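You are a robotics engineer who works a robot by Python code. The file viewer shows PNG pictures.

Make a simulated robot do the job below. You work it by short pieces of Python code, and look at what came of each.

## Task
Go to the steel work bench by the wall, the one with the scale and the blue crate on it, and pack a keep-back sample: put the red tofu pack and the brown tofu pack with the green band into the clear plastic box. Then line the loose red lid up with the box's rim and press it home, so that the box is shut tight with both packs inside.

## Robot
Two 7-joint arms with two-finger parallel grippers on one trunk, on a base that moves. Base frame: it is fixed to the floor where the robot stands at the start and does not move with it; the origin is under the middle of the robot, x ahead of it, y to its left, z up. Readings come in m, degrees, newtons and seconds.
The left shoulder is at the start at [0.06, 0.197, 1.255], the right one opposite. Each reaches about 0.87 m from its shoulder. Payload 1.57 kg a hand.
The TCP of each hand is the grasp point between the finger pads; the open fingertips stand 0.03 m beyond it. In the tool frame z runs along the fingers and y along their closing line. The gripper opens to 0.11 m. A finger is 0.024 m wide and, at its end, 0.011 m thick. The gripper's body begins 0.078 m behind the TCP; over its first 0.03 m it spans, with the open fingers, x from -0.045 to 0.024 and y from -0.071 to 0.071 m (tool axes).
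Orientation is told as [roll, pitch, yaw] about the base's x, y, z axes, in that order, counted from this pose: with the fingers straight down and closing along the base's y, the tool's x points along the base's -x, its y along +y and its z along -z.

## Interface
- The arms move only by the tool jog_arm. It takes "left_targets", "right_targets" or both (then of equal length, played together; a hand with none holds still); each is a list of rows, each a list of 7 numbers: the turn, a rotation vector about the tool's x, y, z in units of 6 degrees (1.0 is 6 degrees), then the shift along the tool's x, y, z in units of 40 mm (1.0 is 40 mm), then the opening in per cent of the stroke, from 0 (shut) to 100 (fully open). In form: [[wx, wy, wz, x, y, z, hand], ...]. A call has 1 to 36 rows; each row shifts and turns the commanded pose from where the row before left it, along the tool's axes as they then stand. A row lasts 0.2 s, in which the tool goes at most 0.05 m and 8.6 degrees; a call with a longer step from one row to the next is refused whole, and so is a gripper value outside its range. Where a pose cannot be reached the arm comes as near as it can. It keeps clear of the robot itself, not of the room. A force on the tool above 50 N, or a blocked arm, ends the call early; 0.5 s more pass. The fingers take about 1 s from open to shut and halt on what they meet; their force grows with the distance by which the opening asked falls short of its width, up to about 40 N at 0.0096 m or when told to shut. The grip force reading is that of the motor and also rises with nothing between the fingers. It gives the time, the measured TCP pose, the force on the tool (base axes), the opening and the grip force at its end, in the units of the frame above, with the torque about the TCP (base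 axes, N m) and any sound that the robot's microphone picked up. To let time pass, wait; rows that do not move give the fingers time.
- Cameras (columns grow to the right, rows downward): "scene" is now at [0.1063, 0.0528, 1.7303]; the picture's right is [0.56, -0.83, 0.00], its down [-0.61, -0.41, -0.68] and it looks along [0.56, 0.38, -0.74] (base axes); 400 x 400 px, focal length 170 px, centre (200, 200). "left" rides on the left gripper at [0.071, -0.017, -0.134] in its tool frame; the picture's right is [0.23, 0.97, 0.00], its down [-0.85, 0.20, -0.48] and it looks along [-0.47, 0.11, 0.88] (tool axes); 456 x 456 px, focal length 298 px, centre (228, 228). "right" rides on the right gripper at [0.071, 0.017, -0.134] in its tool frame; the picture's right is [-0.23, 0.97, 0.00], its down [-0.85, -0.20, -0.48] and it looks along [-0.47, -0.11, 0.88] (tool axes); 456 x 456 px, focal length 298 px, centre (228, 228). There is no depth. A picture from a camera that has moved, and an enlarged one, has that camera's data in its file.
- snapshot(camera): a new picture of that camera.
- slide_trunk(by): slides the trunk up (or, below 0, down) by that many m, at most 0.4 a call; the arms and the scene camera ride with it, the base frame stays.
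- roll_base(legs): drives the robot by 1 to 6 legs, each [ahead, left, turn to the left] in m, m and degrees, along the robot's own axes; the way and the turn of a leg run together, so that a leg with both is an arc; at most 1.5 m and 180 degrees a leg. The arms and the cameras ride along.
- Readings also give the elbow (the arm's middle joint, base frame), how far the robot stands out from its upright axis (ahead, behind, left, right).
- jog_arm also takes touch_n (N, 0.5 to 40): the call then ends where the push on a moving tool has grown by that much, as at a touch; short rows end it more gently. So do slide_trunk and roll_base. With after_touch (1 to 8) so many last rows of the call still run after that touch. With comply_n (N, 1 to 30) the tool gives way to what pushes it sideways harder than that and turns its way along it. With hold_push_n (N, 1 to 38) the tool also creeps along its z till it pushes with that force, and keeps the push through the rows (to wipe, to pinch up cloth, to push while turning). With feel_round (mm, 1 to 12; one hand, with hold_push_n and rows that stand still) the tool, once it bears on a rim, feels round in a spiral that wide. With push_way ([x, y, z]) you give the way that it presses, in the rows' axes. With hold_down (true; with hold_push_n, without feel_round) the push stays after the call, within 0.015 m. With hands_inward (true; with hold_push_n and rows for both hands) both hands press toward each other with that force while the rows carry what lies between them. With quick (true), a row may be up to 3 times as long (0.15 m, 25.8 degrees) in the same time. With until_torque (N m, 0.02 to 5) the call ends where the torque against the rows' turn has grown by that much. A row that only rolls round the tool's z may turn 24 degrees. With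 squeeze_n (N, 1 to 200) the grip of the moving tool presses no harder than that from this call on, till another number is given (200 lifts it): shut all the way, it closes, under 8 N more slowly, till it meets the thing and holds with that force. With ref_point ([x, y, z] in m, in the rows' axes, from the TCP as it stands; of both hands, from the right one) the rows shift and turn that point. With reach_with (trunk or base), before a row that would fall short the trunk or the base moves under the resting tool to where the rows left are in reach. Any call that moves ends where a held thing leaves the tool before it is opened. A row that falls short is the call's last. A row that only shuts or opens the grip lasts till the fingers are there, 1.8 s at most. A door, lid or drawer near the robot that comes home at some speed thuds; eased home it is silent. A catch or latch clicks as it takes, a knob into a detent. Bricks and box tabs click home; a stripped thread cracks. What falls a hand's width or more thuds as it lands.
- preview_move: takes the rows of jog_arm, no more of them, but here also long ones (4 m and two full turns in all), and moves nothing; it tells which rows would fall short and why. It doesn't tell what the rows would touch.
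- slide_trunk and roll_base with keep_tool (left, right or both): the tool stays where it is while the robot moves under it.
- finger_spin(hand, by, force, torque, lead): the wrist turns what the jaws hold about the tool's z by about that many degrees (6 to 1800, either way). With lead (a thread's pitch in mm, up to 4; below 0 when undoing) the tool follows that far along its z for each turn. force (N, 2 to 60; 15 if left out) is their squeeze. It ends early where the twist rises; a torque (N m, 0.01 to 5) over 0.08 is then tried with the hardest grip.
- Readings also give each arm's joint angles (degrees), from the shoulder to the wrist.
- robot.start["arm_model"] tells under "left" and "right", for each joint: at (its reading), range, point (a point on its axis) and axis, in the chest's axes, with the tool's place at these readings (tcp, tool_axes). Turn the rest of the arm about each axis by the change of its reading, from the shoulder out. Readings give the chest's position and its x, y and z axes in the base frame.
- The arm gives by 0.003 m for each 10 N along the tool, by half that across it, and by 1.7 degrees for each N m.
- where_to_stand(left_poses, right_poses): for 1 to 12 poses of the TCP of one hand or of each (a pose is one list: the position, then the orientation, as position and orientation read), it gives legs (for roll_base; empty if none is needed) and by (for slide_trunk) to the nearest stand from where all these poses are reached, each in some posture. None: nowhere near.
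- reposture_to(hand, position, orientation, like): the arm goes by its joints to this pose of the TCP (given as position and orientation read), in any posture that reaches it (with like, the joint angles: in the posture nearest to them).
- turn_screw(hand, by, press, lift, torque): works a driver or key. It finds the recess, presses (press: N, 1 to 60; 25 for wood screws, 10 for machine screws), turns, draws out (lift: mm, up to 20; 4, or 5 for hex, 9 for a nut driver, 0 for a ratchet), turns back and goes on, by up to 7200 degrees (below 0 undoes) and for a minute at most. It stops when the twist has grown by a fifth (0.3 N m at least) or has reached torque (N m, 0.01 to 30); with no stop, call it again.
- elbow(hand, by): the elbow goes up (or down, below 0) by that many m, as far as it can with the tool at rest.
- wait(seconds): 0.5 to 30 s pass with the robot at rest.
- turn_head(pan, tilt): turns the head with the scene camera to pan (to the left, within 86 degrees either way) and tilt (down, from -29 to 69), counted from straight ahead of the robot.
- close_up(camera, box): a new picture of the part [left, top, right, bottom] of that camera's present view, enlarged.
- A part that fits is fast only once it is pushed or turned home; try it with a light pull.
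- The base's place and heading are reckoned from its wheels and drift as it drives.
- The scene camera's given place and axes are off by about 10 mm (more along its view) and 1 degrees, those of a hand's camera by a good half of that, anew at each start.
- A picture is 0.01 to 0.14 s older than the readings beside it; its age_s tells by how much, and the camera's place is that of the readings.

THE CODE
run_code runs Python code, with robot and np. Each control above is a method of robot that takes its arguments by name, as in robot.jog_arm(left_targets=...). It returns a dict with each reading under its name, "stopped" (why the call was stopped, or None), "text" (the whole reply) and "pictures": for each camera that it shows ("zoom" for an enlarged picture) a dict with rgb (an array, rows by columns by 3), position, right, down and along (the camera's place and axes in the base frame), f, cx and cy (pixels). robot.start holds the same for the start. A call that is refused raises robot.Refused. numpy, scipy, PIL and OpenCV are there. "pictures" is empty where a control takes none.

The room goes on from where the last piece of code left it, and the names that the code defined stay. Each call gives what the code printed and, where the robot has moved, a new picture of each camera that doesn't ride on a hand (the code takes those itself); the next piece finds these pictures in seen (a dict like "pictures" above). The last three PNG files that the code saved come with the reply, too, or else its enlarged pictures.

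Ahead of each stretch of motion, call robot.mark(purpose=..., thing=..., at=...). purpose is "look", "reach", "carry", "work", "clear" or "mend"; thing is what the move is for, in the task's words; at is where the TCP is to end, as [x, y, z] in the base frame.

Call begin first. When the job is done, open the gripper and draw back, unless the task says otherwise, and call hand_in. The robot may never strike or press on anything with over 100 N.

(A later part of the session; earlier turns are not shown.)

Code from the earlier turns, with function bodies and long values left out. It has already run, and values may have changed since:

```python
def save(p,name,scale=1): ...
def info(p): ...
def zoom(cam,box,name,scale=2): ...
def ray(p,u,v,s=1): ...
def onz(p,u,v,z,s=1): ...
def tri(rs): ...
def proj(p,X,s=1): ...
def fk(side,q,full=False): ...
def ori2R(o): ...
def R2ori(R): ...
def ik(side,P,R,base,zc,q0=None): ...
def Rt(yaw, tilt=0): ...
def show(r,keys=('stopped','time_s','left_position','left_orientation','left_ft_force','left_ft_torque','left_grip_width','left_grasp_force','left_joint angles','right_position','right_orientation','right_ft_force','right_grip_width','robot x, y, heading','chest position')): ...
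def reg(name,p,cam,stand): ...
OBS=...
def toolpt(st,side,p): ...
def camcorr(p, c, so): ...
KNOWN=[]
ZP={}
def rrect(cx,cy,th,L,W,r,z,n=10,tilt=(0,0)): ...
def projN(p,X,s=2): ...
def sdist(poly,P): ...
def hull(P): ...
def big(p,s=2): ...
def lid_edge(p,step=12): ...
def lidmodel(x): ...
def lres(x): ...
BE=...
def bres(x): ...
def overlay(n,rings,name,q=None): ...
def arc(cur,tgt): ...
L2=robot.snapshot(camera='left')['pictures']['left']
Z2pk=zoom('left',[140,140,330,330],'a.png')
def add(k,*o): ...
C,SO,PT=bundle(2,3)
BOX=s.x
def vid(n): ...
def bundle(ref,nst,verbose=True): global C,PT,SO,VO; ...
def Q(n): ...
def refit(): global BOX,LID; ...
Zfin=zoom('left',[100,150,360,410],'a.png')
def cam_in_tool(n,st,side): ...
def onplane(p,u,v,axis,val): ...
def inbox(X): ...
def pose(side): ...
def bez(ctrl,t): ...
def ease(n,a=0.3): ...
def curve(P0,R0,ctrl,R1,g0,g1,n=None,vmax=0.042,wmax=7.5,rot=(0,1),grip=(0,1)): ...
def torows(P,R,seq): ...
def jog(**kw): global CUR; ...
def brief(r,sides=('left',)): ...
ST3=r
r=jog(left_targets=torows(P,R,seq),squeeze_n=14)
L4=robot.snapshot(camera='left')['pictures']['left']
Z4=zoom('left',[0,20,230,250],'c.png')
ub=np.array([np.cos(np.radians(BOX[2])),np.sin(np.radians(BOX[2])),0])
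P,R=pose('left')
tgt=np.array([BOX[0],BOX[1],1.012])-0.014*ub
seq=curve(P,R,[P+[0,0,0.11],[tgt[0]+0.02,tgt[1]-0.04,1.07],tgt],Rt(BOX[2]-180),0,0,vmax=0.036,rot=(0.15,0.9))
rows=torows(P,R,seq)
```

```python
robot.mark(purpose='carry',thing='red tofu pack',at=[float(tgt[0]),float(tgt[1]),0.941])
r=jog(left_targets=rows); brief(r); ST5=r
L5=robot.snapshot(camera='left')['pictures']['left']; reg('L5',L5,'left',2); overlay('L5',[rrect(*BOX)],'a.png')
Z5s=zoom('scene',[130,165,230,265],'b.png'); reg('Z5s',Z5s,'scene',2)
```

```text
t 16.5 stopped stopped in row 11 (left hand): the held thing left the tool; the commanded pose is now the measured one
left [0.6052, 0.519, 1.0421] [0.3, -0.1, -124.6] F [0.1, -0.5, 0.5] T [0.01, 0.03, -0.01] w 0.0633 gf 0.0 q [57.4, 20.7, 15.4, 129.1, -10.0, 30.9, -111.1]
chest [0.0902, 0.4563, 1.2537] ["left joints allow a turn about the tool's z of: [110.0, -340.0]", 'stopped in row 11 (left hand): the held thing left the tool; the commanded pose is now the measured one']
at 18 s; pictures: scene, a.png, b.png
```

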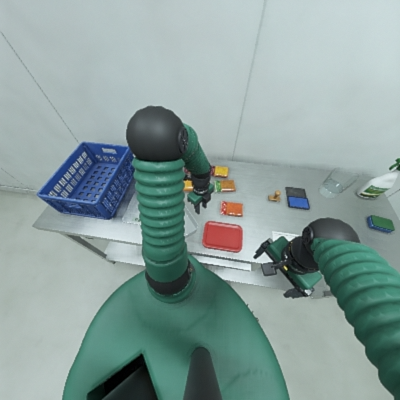

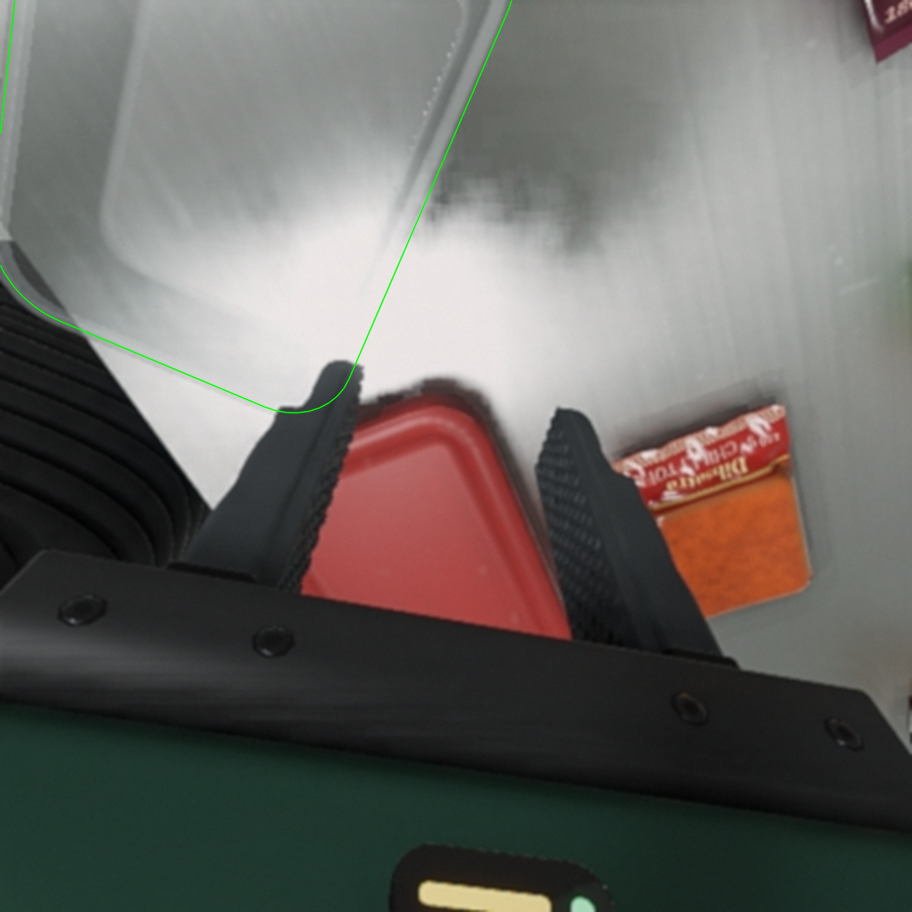

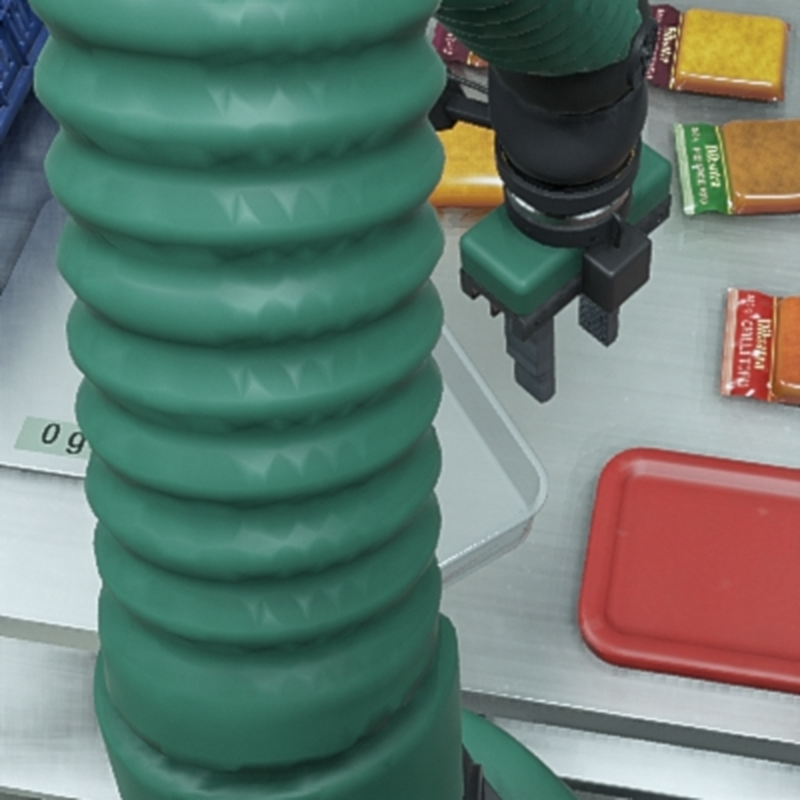

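```python
Z5p=zoom('scene',[205,180,265,240],'a.png'); reg('Z5p',Z5p,'scene',2)
Z5b=zoom('left',[0,0,260,260],'b.png'); reg('Z5b',Z5b,'left',2)
Z5r=zoom('left',[290,180,430,320],'c.png'); reg('Z5r',Z5r,'left',2)
print([(k,proj(Q('Z5p'),PT[k],2).round(),proj(Q('Z5r'),PT[k],2).round()) for k in ('RP1','RP2','RP3','RP4')])
```

```text
[('RP1', array([523., 487.]), array([322., 871.])), ('RP2', array([221., 444.]), array([163., 364.])), ('RP3', array([238., 269.]), array([717., 180.])), ('RP4', array([525., 314.]), array([780., 735.]))]
at 20 s; pictures: a.png, b.png, c.png
```

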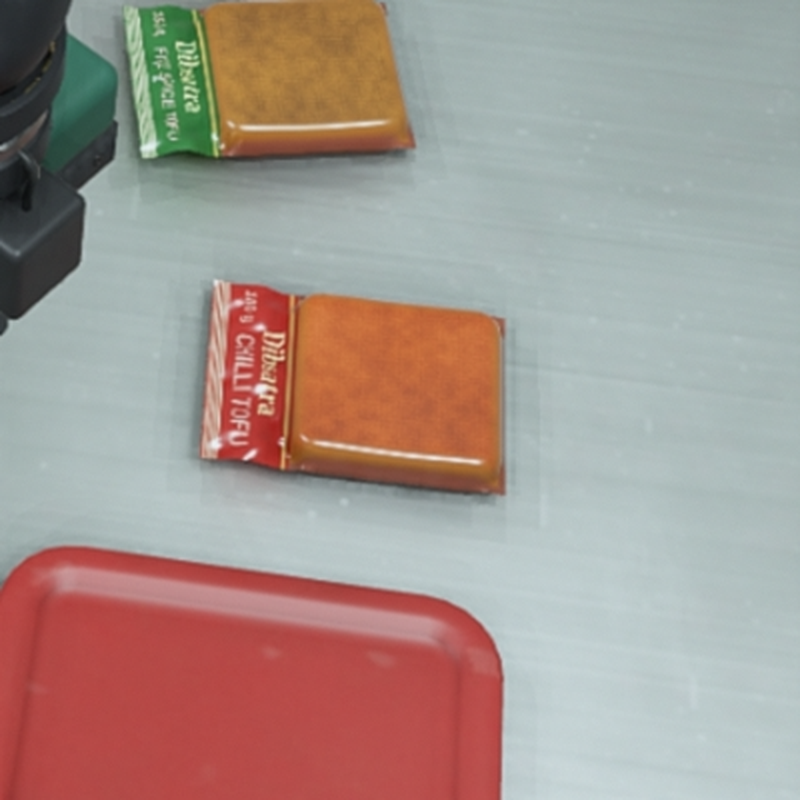

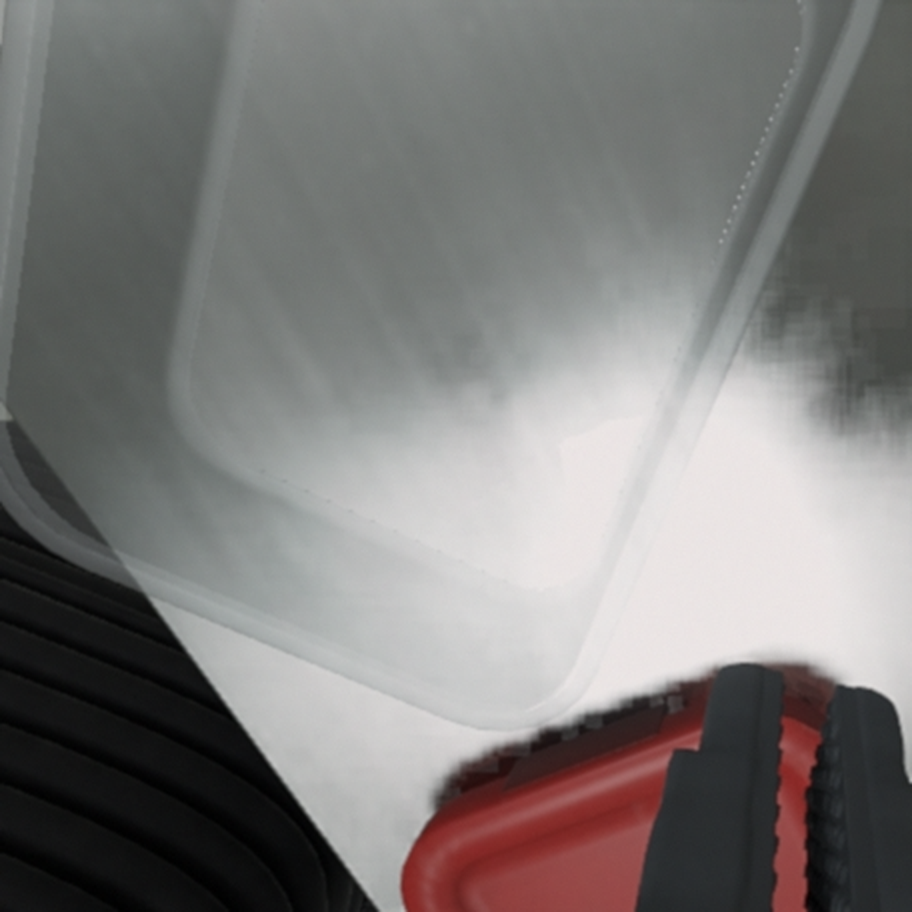

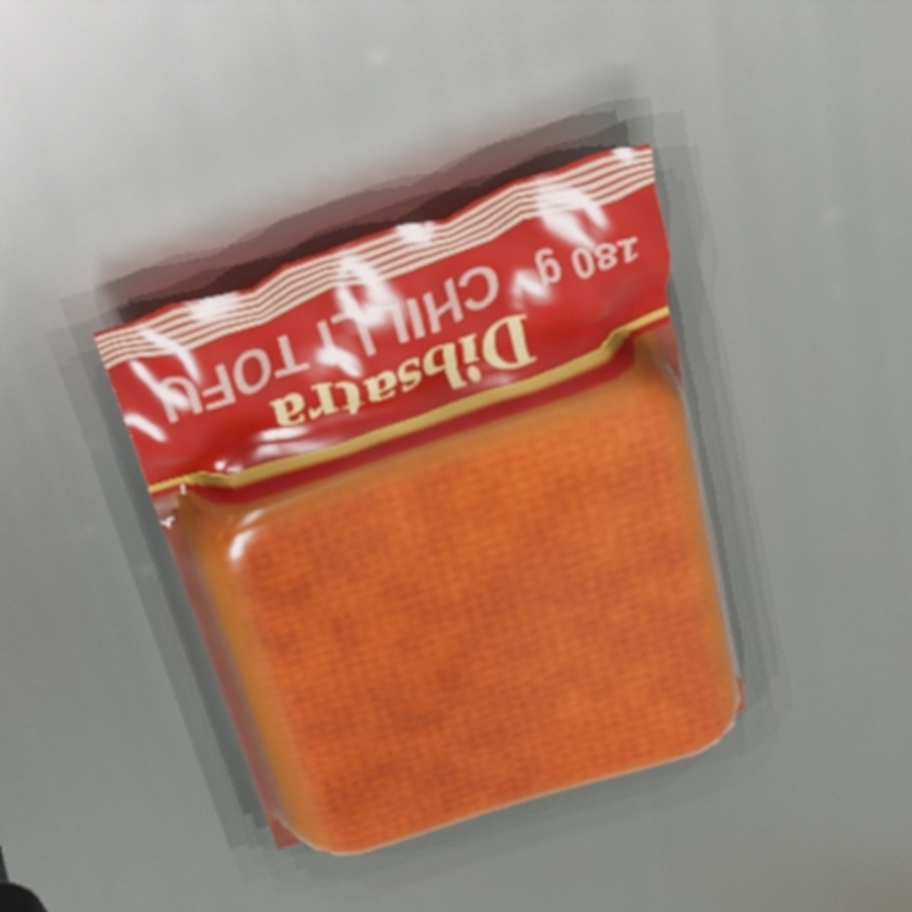

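```python
add('NP1',('Z5p',505,494),('Z5r',277,847)); add('NP2',('Z5p',201,457),('Z5r',94,332)); add('NP3',('Z5p',214,280),('Z5r',652,146)); add('NP4',('Z5p',506,319),('Z5r',745,708))
add('M1',('Z5p',270,652),('L5',483,571)); add('M2',('Z5p',380,659)); add('M3',('Z5p',37,688)); add('B1',('Z5p',345,501)); add('GP1',('Z5p',415,148)); add('GP2',('Z5p',141,158)); add('GP3',('Z5p',124,8))
bundle(2,3)
BE['Z5b']=[(878,8),(830,127),(770,272),(715,400),(640,575),(600,665),(565,708),(510,729),(460,722),(300,655),(150,598),(55,556),(12,520)]
BE['Z5s']=[(448,332),(500,410),(540,470),(547,495),(535,520)]
refit()
print(bres(BOX)[-18:].round(1))
overlay('Z5b',[rrect(*BOX),rrect(*BOX[:3],0.154,0.109,0.017,0.903)],'a.png')
```

```text
cost 29.692452225895224
scene [-0.83  0.02  0.41] [ 3.9  5.1 18.1]
left [ 0.11 -0.31 -0.01] [-0.1 -2.9 -2. ]
right [-0.37 -0.04 -0.33] [-3.3  2.3 -1.1]
[[-0.003  -0.0063 -0.0084]
 [-0.0033 -0.0004 -0.0035]
 [ 0.      0.      0.    ]]
RP1 [0.661  0.2926 0.9074] [1.3 1.6 2.8]
RP2 [0.6594 0.4128 0.9093] [1.1 1.2 2.9]
RP3 [0.7442 0.414  0.9102] [1.4 1.3 3.3]
RP4 [0.7443 0.2935 0.9061] [1.6 1.8 3.1]
GP1 [0.8229 0.3443 0.9071] [2.  1.7 3.5]
GP2 [0.7968 0.4616 0.9077] [1.8 1.3 3.5]
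GP3 [0.8808 0.4797 0.9082] [3.6 1.6 4.7]
GP4 [0.9048 0.3626 0.9061] [2.8 1.9 4.1]
M1 [0.5677 0.3867 0.9183] [1.1 1.3 2.6]
M2 [0.572  0.346  0.9182] [1.2 1.4 2.7]
M3 [0.5385 0.4706 0.9191] [1.3 1.2 3.2]
M4 [0.5166 0.4051 0.9183] [1.3 1.3 2.9]
B1 [0.6493 0.3615 0.8944] [1.6 1.4 3.1]
B2 [0.6557 0.3442 0.8943] [2.1 1.6 3.7]
H1 [0.4344 0.6056 0.8434] [3.4 4.7 9.6]
H2 [0.4055 0.6025 0.8468] [3.  4.5 9.2]
H3 [0.4085 0.244  0.844 ] [1.9 2.2 3.3]
H4 [0.4392 0.2447 0.8445] [2.3 2.1 4.3]
P1 [0.5295 0.1481 0.8962] [1.9 2.4 3. ]
Y1 [0.9194 0.4    0.9067] [3.2 1.9 4.4]
Y2 [1.0017 0.4004 0.907 ] [4.1 2.1 4.8]
NP1 [0.655  0.3007 0.9081] [1.4 1.9 3.2]
NP2 [0.6514 0.4209 0.9089] [1.2 1.4 3.3]
NP3 [0.7356 0.4238 0.9131] [1.6 1.6 3.6]
NP4 [0.7395 0.3022 0.9075] [1.7 1.9 3.4]
[]
lid [ 0.53    0.3958 90.5367  0.1888  0.1384  0.0298  0.9036  0.9233 -0.0036
  0.0098] 0.31320711036226234
box [ 0.5638  0.6176 42.0094  0.1841  0.1324  0.0262  0.9539] 0.42039442310160624
[-1.2 -0.9 -0.4 -0.4 -0.4 -0.6 -0.8  0.1  0.4  0.2  1.4  2.   2.5 -0.1
 -1.1 -1.7  0.9  3. ]
at 20 s; pictures: a.png
```

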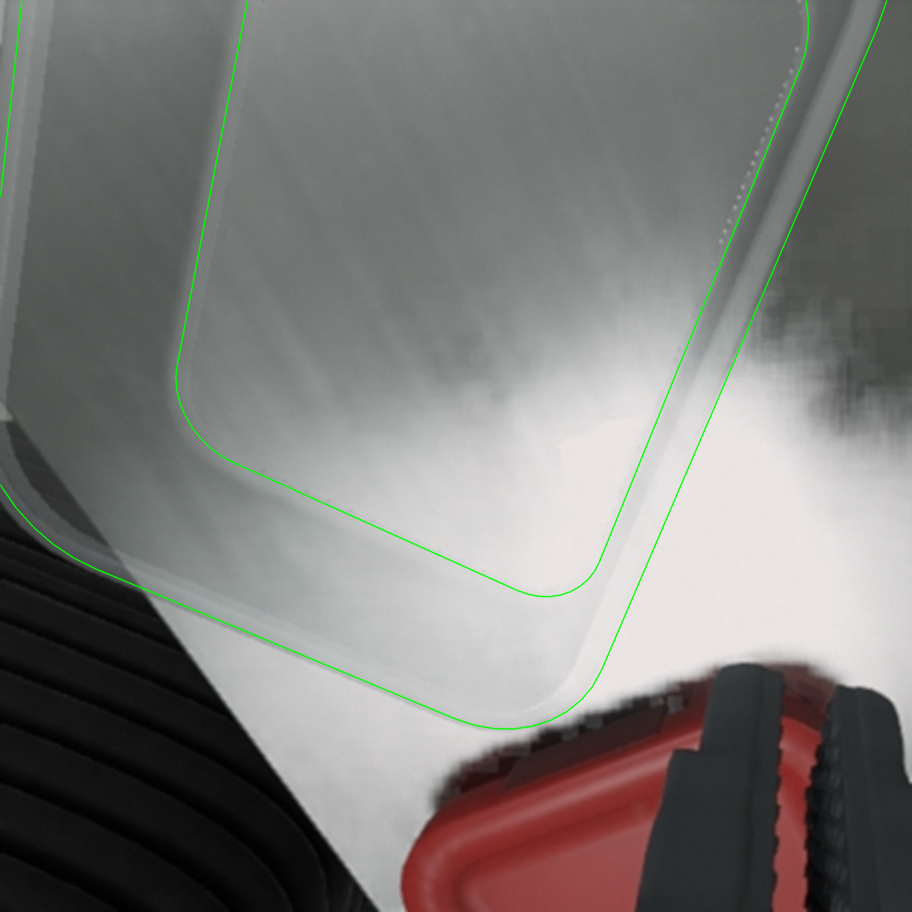

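```python
ZP.clear(); bundle(2,3); refit()
```

```text
cost 24.61932796183777
scene [-0.82 -0.04  0.41] [ 4.5  5.1 20.6]
left [ 0.02 -0.28 -0.02] [-0.  -3.5 -0.3]
right [-0.37  0.03 -0.35] [-2.4  2.2 -0. ]
[[-0.0022 -0.0062 -0.0083]
 [-0.0032 -0.0002 -0.0033]
 [ 0.     -0.      0.    ]]
RP1 [0.6611 0.2936 0.908 ] [1.3 1.5 3. ]
RP2 [0.6594 0.4134 0.91  ] [1.2 1.1 3.1]
RP3 [0.744  0.4146 0.9109] [1.5 1.2 3.5]
RP4 [0.7442 0.2945 0.9067] [1.6 1.6 3.3]
GP1 [0.8227 0.3452 0.9076] [2.1 1.6 3.7]
GP2 [0.7962 0.4621 0.9087] [1.7 1.3 3.6]
GP3 [0.8801 0.4802 0.9089] [3.4 1.5 4.7]
GP4 [0.9041 0.3635 0.9067] [2.8 1.8 4.2]
M1 [0.568  0.3873 0.9189] [1.1 1.2 2.8]
M2 [0.5725 0.3468 0.9186] [1.2 1.3 3. ]
M3 [0.5391 0.471  0.9195] [1.2 1.1 3.4]
M4 [0.5173 0.4057 0.9185] [1.2 1.2 3.2]
B1 [0.6494 0.3623 0.8952] [1.6 1.3 3.4]
B2 [0.6577 0.3445 0.892 ] [2.  1.5 3.9]
H1 [0.4344 0.604  0.8468] [3.3 4.6 9.5]
H2 [0.4059 0.6014 0.849 ] [2.8 4.4 9. ]
H3 [0.4097 0.245  0.8442] [1.7 2.  3.6]
H4 [0.4403 0.2457 0.8448] [2.2 2.  4.6]
P1 [0.5303 0.1495 0.8966] [1.8 2.2 3.4]
Y1 [0.9186 0.4007 0.9073] [3.2 1.8 4.6]
Y2 [1.0007 0.4012 0.9076] [3.9 2.  4.8]
NP1 [0.6553 0.3016 0.9083] [1.4 1.7 3.3]
NP2 [0.6515 0.4214 0.9094] [1.2 1.4 3.3]
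NP3 [0.7352 0.4244 0.9137] [1.6 1.5 3.6]
NP4 [0.7393 0.3032 0.9078] [1.7 1.8 3.4]
[('known', 'L3', array([0.4, 4.7]))]
lid [ 0.5307  0.3964 90.5814  0.1881  0.1379  0.0296  0.9038  0.9237 -0.0026
  0.0085] 0.2971819758949988
box [ 0.5642  0.6174 42.023   0.1833  0.132   0.0262  0.9542] 0.39913956915465065
at 20 s; pictures: none, as the robot has not moved
```

```python
P,R=pose('left'); tgt=np.array([0.6958,0.348,0.942]); Rg=Rt(-88.1)
seq=curve(P,R,[[0.675,0.385,1.05],[0.6958,0.348,1.04],tgt],Rg,20,93,vmax=0.04,rot=(0,0.7),grip=(0,0.3))
robot.mark(purpose='mend',thing='red tofu pack',at=[0.6958,0.348,0.926])
r=jog(left_targets=torows(P,R,seq)); brief(r)
P,R=pose('left')
if r['stopped'] is None and np.linalg.norm((P-tgt)[:2])<0.005:
    seq=curve(P,R,[[tgt[0],tgt[1],0.914]],Rg,93,93,n=10); seq=[(P+(np.array([tgt[0],tgt[1],P[2]])-P)*min(1,(i+1)/3)+[0,0,-0.003*(i+1)],Rg,93) for i in range(9)]
    r=jog(left_targets=torows(P,R,seq),touch_n=3); brief(r); ST6=r
L6=robot.snapshot(camera='left')['pictures']['left']; reg('L6',L6,'left',2); save(L6,'a.png',2)
```

```text
t 22.6 stopped None
left [0.6958, 0.3483, 0.9427] [0.2, 0.1, -88.4] F [-0.3, -0.1, 0.3] T [0.01, 0.0, -0.04] w 0.1022 gf 0.0 q [26.6, 50.3, 5.1, 96.1, -7.4, 33.7, -57.6]
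chest [0.09, 0.4566, 1.2537] ["left joints allow a turn about the tool's z of: [150.0, -270.0]"]
t 24.3 stopped stopped in row 6 (left hand): the force on the tool changed by as much as was asked; the commanded pose now lies on the row's line, as far along as the tool got
left [0.694, 0.3467, 0.9306] [0.1, -0.4, -88.1] F [0.0, -0.3, -0.4] T [0.0, 0.0, -0.01] w 0.1022 gf 0.0 q [26.7, 52.2, 5.2, 95.6, -7.2, 32.1, -57.4]
chest [0.0898, 0.4567, 1.2537] ["left joints allow a turn about the tool's z of: [150.0, -270.0]", "stopped in row 6 (left hand): the force on the tool changed by as much as was asked; the commanded pose now lies on the row's line, as far along as the tool got"]
at 24 s; pictures: scene, a.png
```

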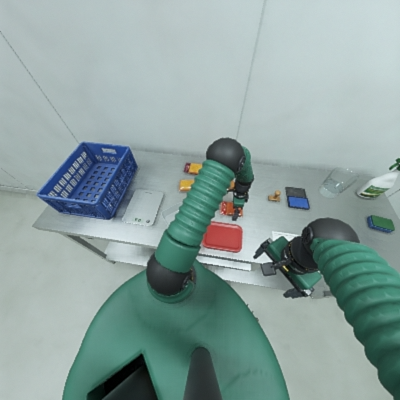

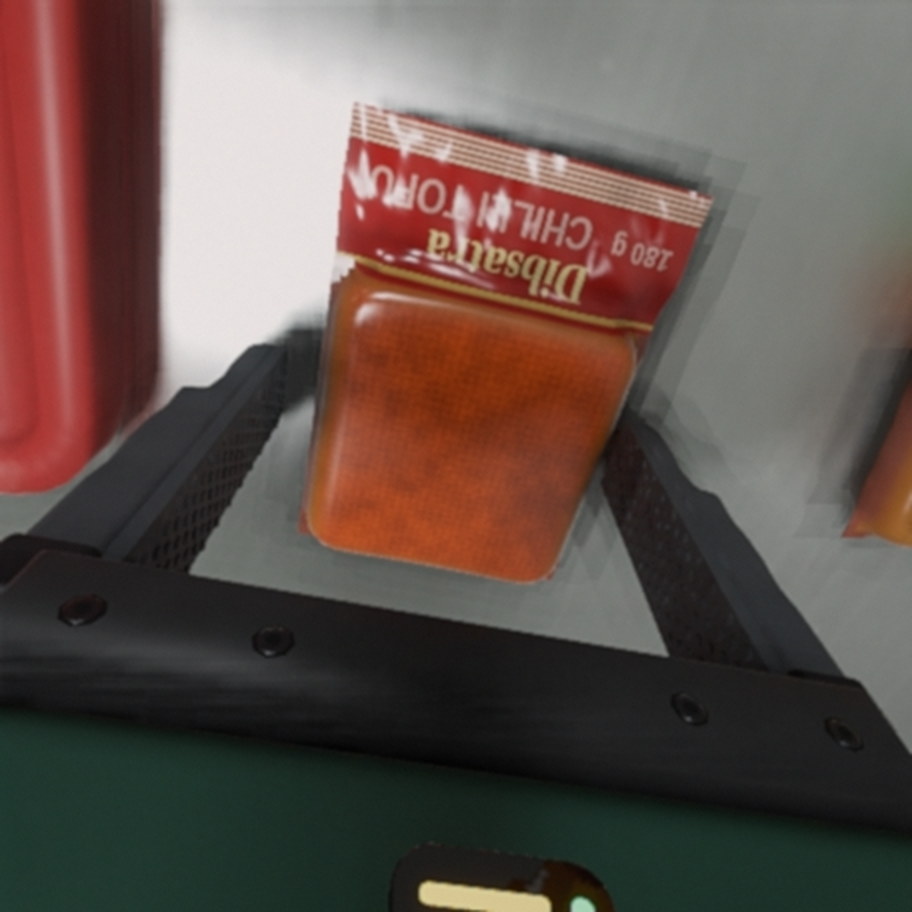

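```python
robot.mark(purpose='mend',thing='red tofu pack',at=[0.695,0.347,0.9306])
r=jog(left_targets=[[0,0,0,0,0.03,0,0],[0,0,0,0,0,0,0],[0,0,0,0,0,0,0]],squeeze_n=18); brief(r); ST7=r
L7=robot.snapshot(camera='left')['pictures']['left']; reg('L7',L7,'left',2); save(L7,'a.png',2)
```

```text
t 25.4 stopped None
left [0.6973, 0.3462, 0.9304] [0.0, -0.2, -87.9] F [-1.2, 1.1, 4.2] T [0.1, -0.24, 0.05] w 0.0819 gf 0.6 q [26.7, 52.5, 5.1, 95.0, -7.3, 32.6, -57.4]
chest [0.0894, 0.4569, 1.2538] ['left_mean force: [-0.23, 0.46, 2.02]', 'right_mean force: [0.39, 0.11, 0.05]', "left joints allow a turn about the tool's z of: [150.0, -270.0]"]
at 25 s; pictures: scene, a.png
```

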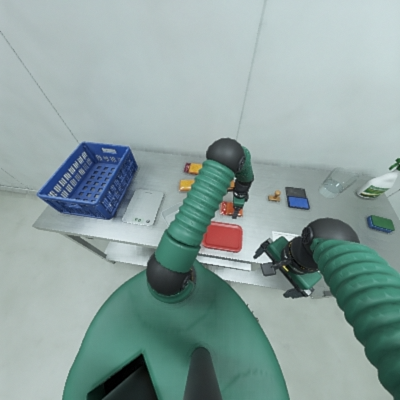

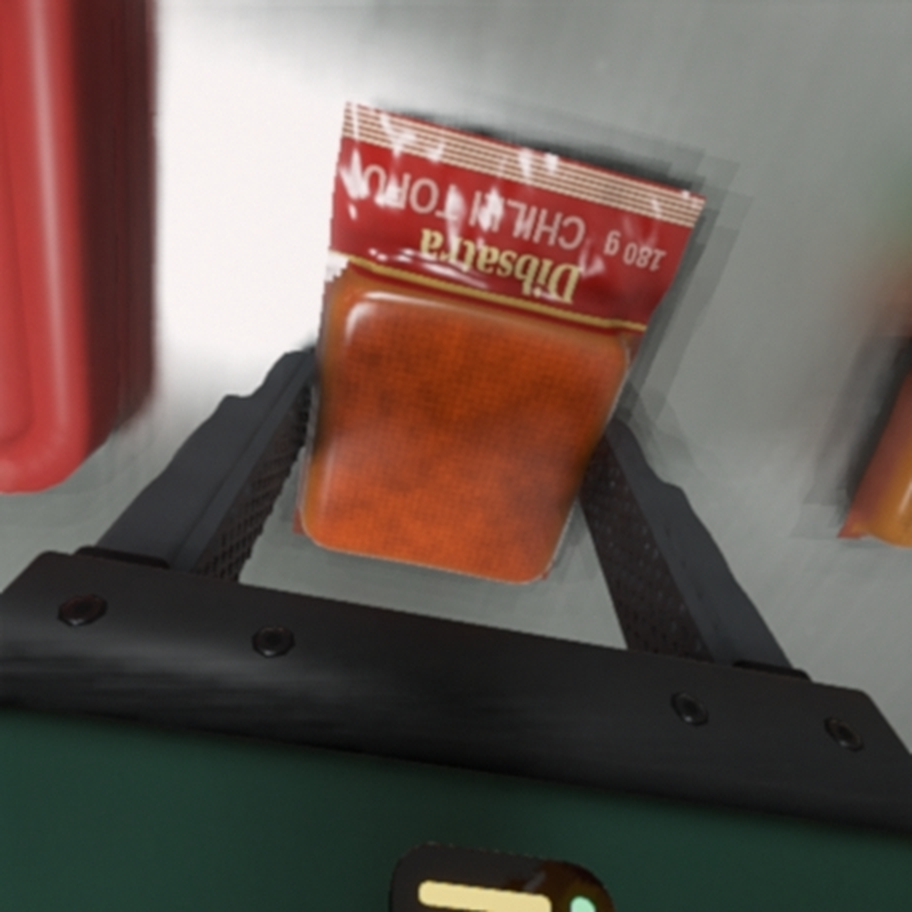

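```python
r=robot.wait(seconds=0.5); CUR=r; brief(r)
L7=robot.snapshot(camera='left')['pictures']['left']; reg('L7',L7,'left',2); save(L7,'a.png',2)
```

```text
t 25.9 stopped None
left [0.6973, 0.3459, 0.9305] [-0.2, 0.0, -87.9] F [-0.5, -0.1, 0.9] T [0.01, -0.01, 0.03] w 0.0757 gf 5.0 q [26.7, 52.5, 5.1, 94.9, -7.2, 32.9, -57.3]
chest [0.0898, 0.4568, 1.2537] ['left_mean force: [0.52, 0.11, 0.86]', 'right_mean force: [0.04, -0.3, -0.2]']
at 26 s; pictures: scene, a.png
```

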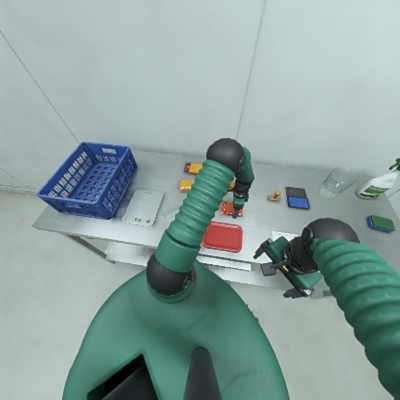

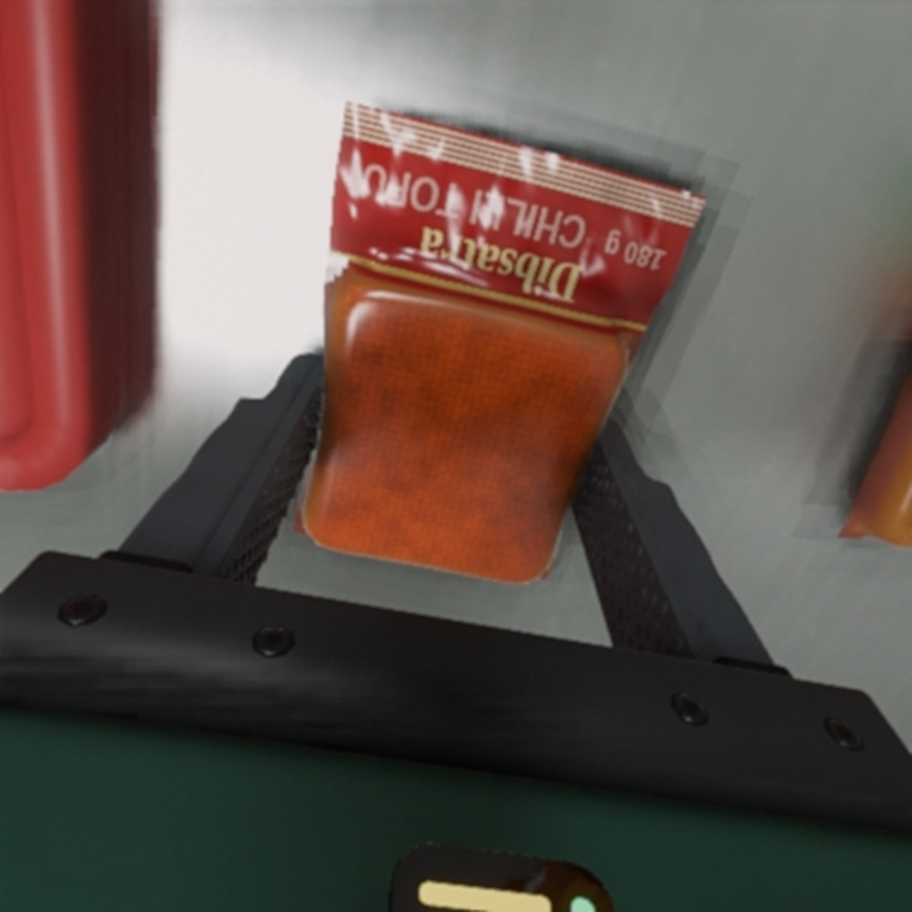

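```python
for i in range(4):
    r=robot.wait(seconds=1.0); CUR=r; brief(r)
    if r['left_grasp_force']>16: break
L7=robot.snapshot(camera='left')['pictures']['left']; reg('L7',L7,'left',2); save(L7,'a.png',2)
```

```text
t 26.9 stopped None
left [0.6972, 0.3459, 0.9304] [-0.2, 0.0, -87.9] F [-0.9, -0.4, 2.6] T [0.06, -0.03, 0.04] w 0.0695 gf 12.3 q [26.6, 52.6, 5.1, 94.7, -7.3, 33.0, -57.2]
chest [0.0893, 0.457, 1.2538] ['left_mean force: [0.16, 0.24, 1.8]', 'right_mean force: [-0.01, -0.08, 0.03]']
t 27.9 stopped None
left [0.6972, 0.3461, 0.9304] [-0.1, -0.3, -87.8] F [-1.1, 0.2, 2.9] T [0.03, -0.05, 0.01] w 0.0669 gf 14.6 q [26.9, 52.5, 5.3, 95.0, -7.2, 32.7, -57.4]
chest [0.0894, 0.457, 1.2537] ['left_mean force: [-0.1, -0.03, 2.36]', 'right_mean force: [0.16, 0.24, 0.29]']
t 28.9 stopped None
left [0.6972, 0.3461, 0.9304] [-0.1, -0.3, -87.8] F [-0.7, 0.1, 2.4] T [0.02, -0.06, 0.03] w 0.0669 gf 15.2 q [26.9, 52.5, 5.2, 95.0, -7.2, 32.6, -57.4]
chest [0.0893, 0.4569, 1.2537] ['left_mean force: [-0.49, 0.43, 2.32]', 'right_mean force: [-0.09, 0.3, 0.3]']
t 29.9 stopped None
left [0.6973, 0.346, 0.9304] [-0.1, -0.3, -87.7] F [0.2, 0.9, 1.4] T [0.01, -0.06, 0.05] w 0.0664 gf 14.8 q [26.8, 52.5, 5.2, 94.9, -7.2, 32.7, -57.3]
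chest [0.0893, 0.4569, 1.2537] ['left_mean force: [-0.77, 0.16, 2.06]', 'right_mean force: [-0.01, -0.04, 0.25]']
at 30 s; pictures: scene, a.png
```

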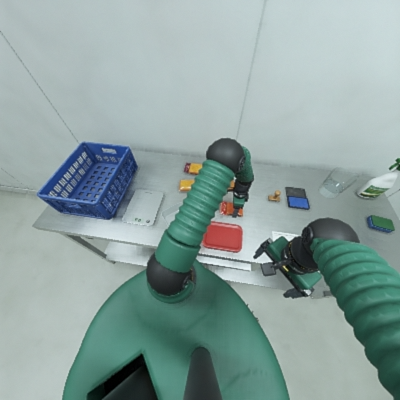

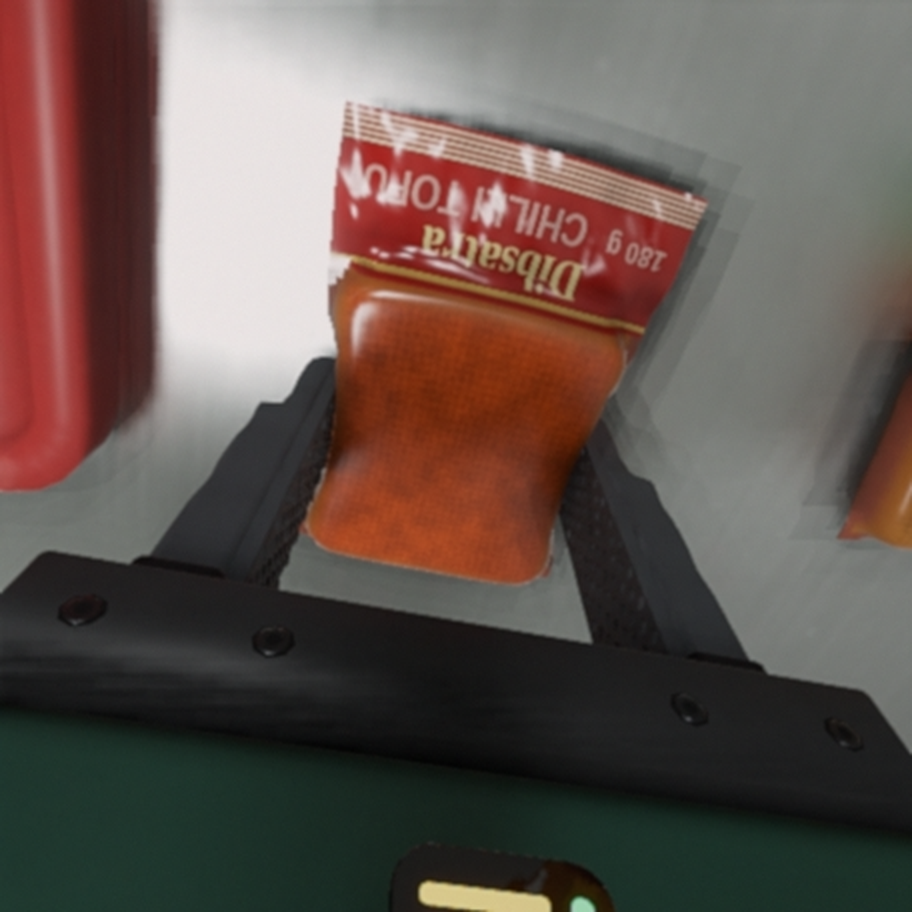

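```python
P,R=pose('left'); tgt=P+[0,0,0.025]
seq=curve(P,R,[tgt],R,0,0,n=5); seq+=[seq[-1]]*3
robot.mark(purpose='carry',thing='red tofu pack',at=[0.554,0.608,0.935])
r=jog(left_targets=torows(P,R,seq)); brief(r)
L8=robot.snapshot(camera='left')['pictures']['left']; reg('L8',L8,'left',2); save(L8,'a.png',2)
Z8=zoom('scene',[212,175,272,235],'b.png')
```

```text
t 31.7 stopped None
left [0.697, 0.3465, 0.9548] [-0.2, -0.3, -87.8] F [-0.3, -0.1, -2.2] T [-0.04, 0.01, -0.02] w 0.0667 gf 15.5 q [27.1, 49.0, 5.7, 96.1, -6.9, 35.1, -57.5]
chest [0.0901, 0.4567, 1.2537] ['left_mean force: [-0.02, -0.07, -1.83]', 'right_mean force: [0.43, -0.03, -0.12]', "left joints allow a turn about the tool's z of: [150.0, -270.0]"]
at 32 s; pictures: scene, a.png, b.png
```

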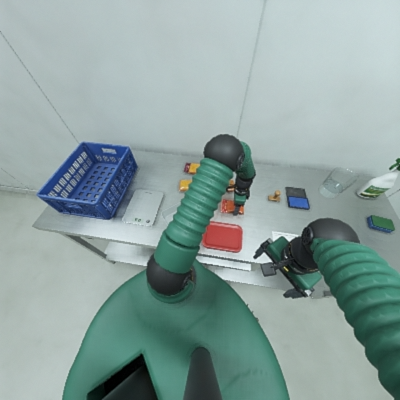

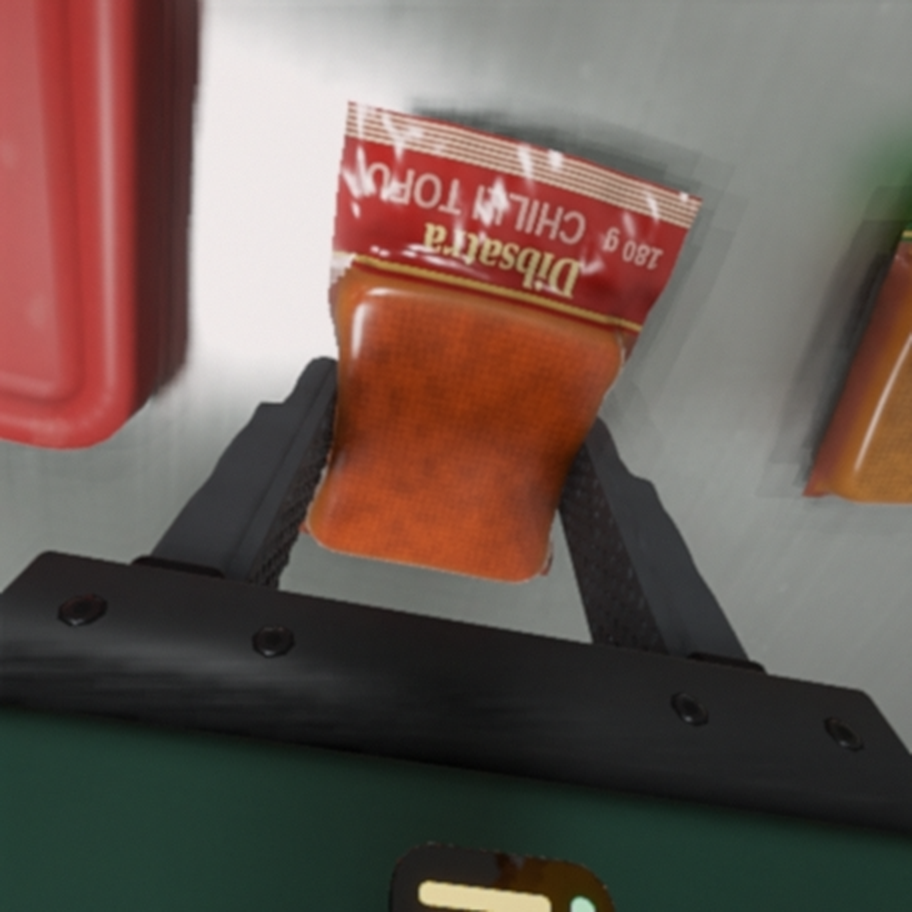

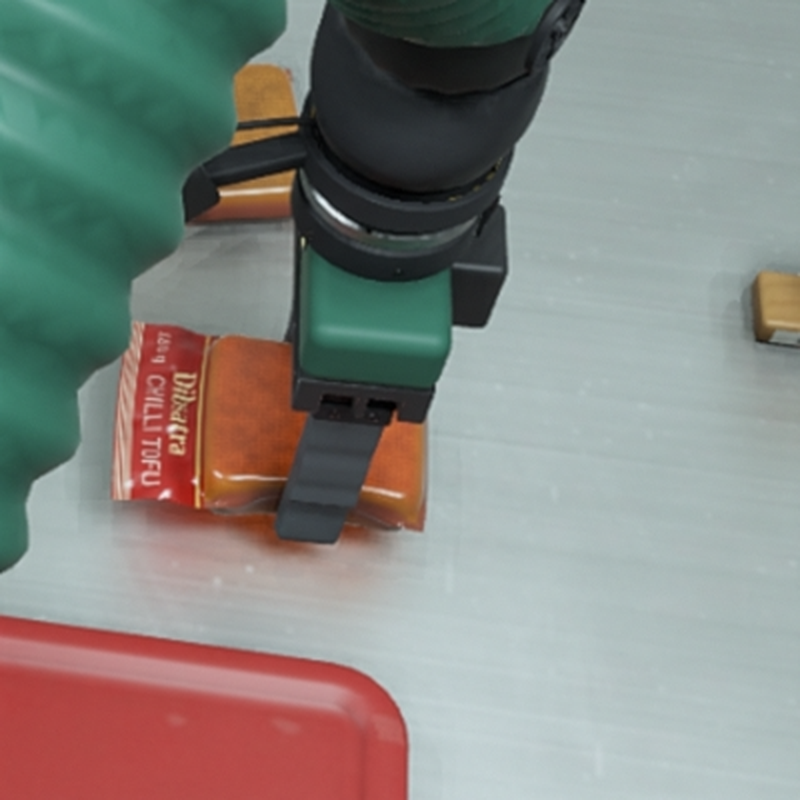

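```python
ub=np.array([np.cos(np.radians(BOX[2])),np.sin(np.radians(BOX[2])),0]); vb=np.array([-ub[1],ub[0],0])
P,R=pose('left'); tgt=np.array([BOX[0],BOX[1],1.005])-0.015*ub
seq=curve(P,R,[P+[-0.01,0.02,0.08],[tgt[0]+0.02,tgt[1]-0.04,1.05],tgt],Rt(BOX[2]-180),0,0,vmax=0.032,rot=(0.1,0.9)); rows=torows(P,R,seq)
r=jog(left_targets=rows); brief(r); ST9=r; print(tgt)
L9=robot.snapshot(camera='left')['pictures']['left']; reg('L9',L9,'left',2); overlay('L9',[rrect(*BOX)],'a.png'); save(L9,'b.png',2)
```

```text
t 35.1 stopped None
left [0.5525, 0.6075, 1.0055] [0.2, 0.1, -138.2] F [-0.6, -1.1, -1.7] T [0.02, -0.01, -0.01] w 0.0667 gf 15.1 q [76.0, 22.4, 16.5, 139.3, -18.5, 19.7, -133.4]
chest [0.0896, 0.4596, 1.2539] ["left joints allow a turn about the tool's z of: [80.0, -360.0]"]
[0.5531 0.6073 1.005 ]
at 35 s; pictures: scene, a.png, b.png
```

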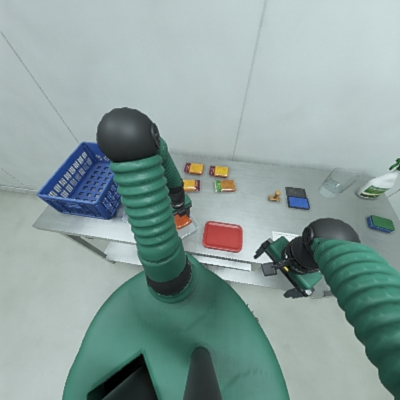

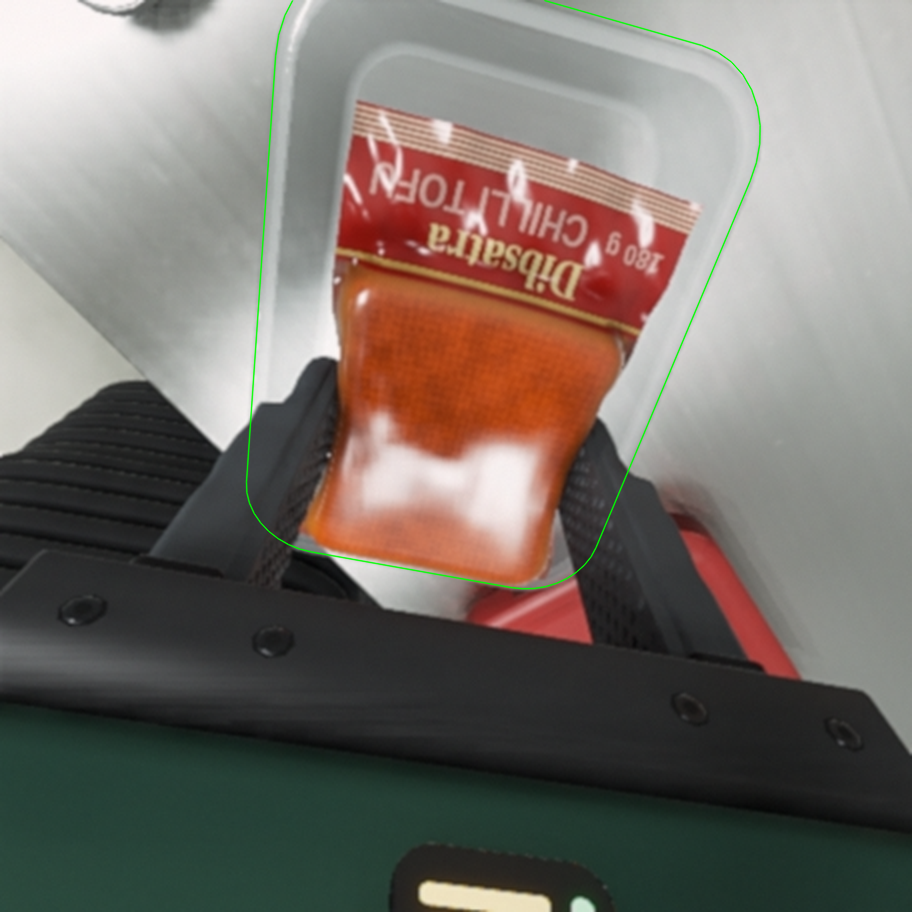

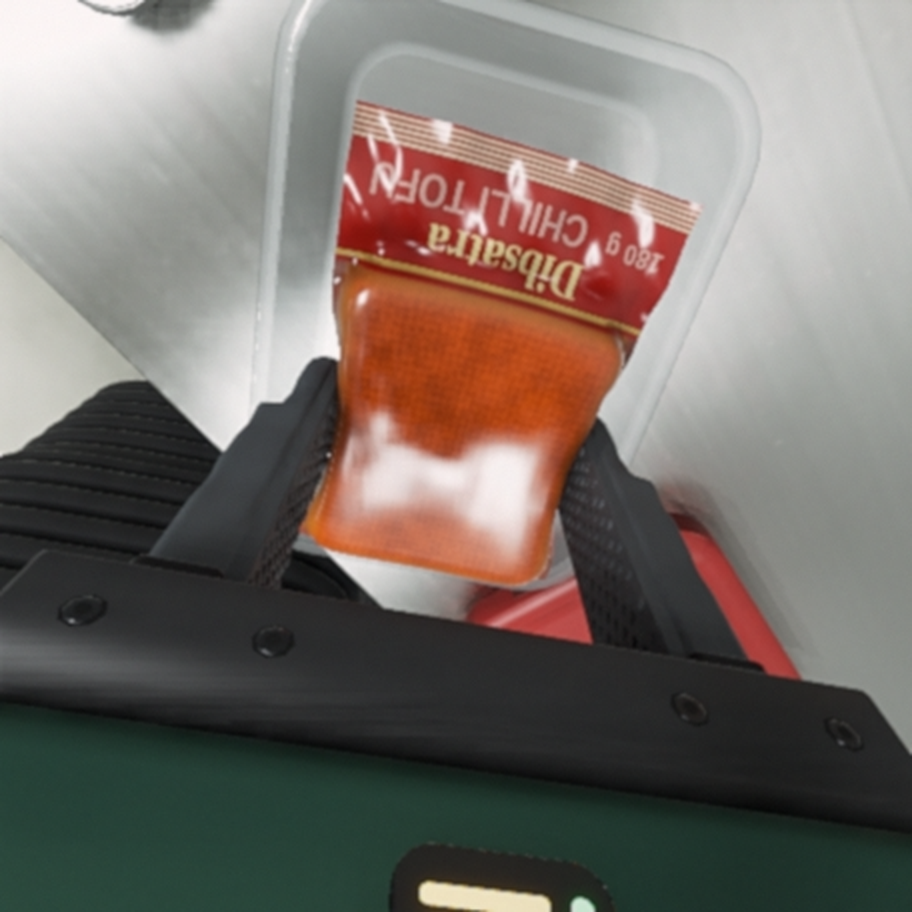

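```python
Z9=zoom('left',[110,0,400,290],'c.png'); reg('Z9',Z9,'left',2)
P,R=pose('left'); tgt=np.array([BOX[0],BOX[1],0.934])-0.015*ub; Rb=Rt(BOX[2]-180)
seq=curve(P,R,[[tgt[0],tgt[1],0.99],tgt],Rb,0,0,n=7); seq+=[seq[-1]]*2
robot.mark(purpose='carry',thing='red tofu pack',at=tgt.tolist())
r=jog(left_targets=torows(P,R,seq)); brief(r); ST10=r
L10=robot.snapshot(camera='left')['pictures']['left']; reg('L10',L10,'left',2); overlay('L10',[rrect(*BOX)],'a.png')
```

```text
t 37.0 stopped None
left [0.5527, 0.6081, 0.9337] [0.1, 0.3, -138.2] F [1.1, 0.2, 2.5] T [0.06, -0.01, -0.05] w 0.0666 gf 15.2 q [64.9, 36.8, 4.5, 137.1, -25.3, 6.4, -126.3]
chest [0.0893, 0.4595, 1.254] ['left_mean force: [0.26, 0.22, 1.62]', 'right_mean force: [-0.38, -0.26, -0.48]', "left joints allow a turn about the tool's z of: [90.0, -360.0]"]
at 37 s; pictures: scene, c.png, a.png
```

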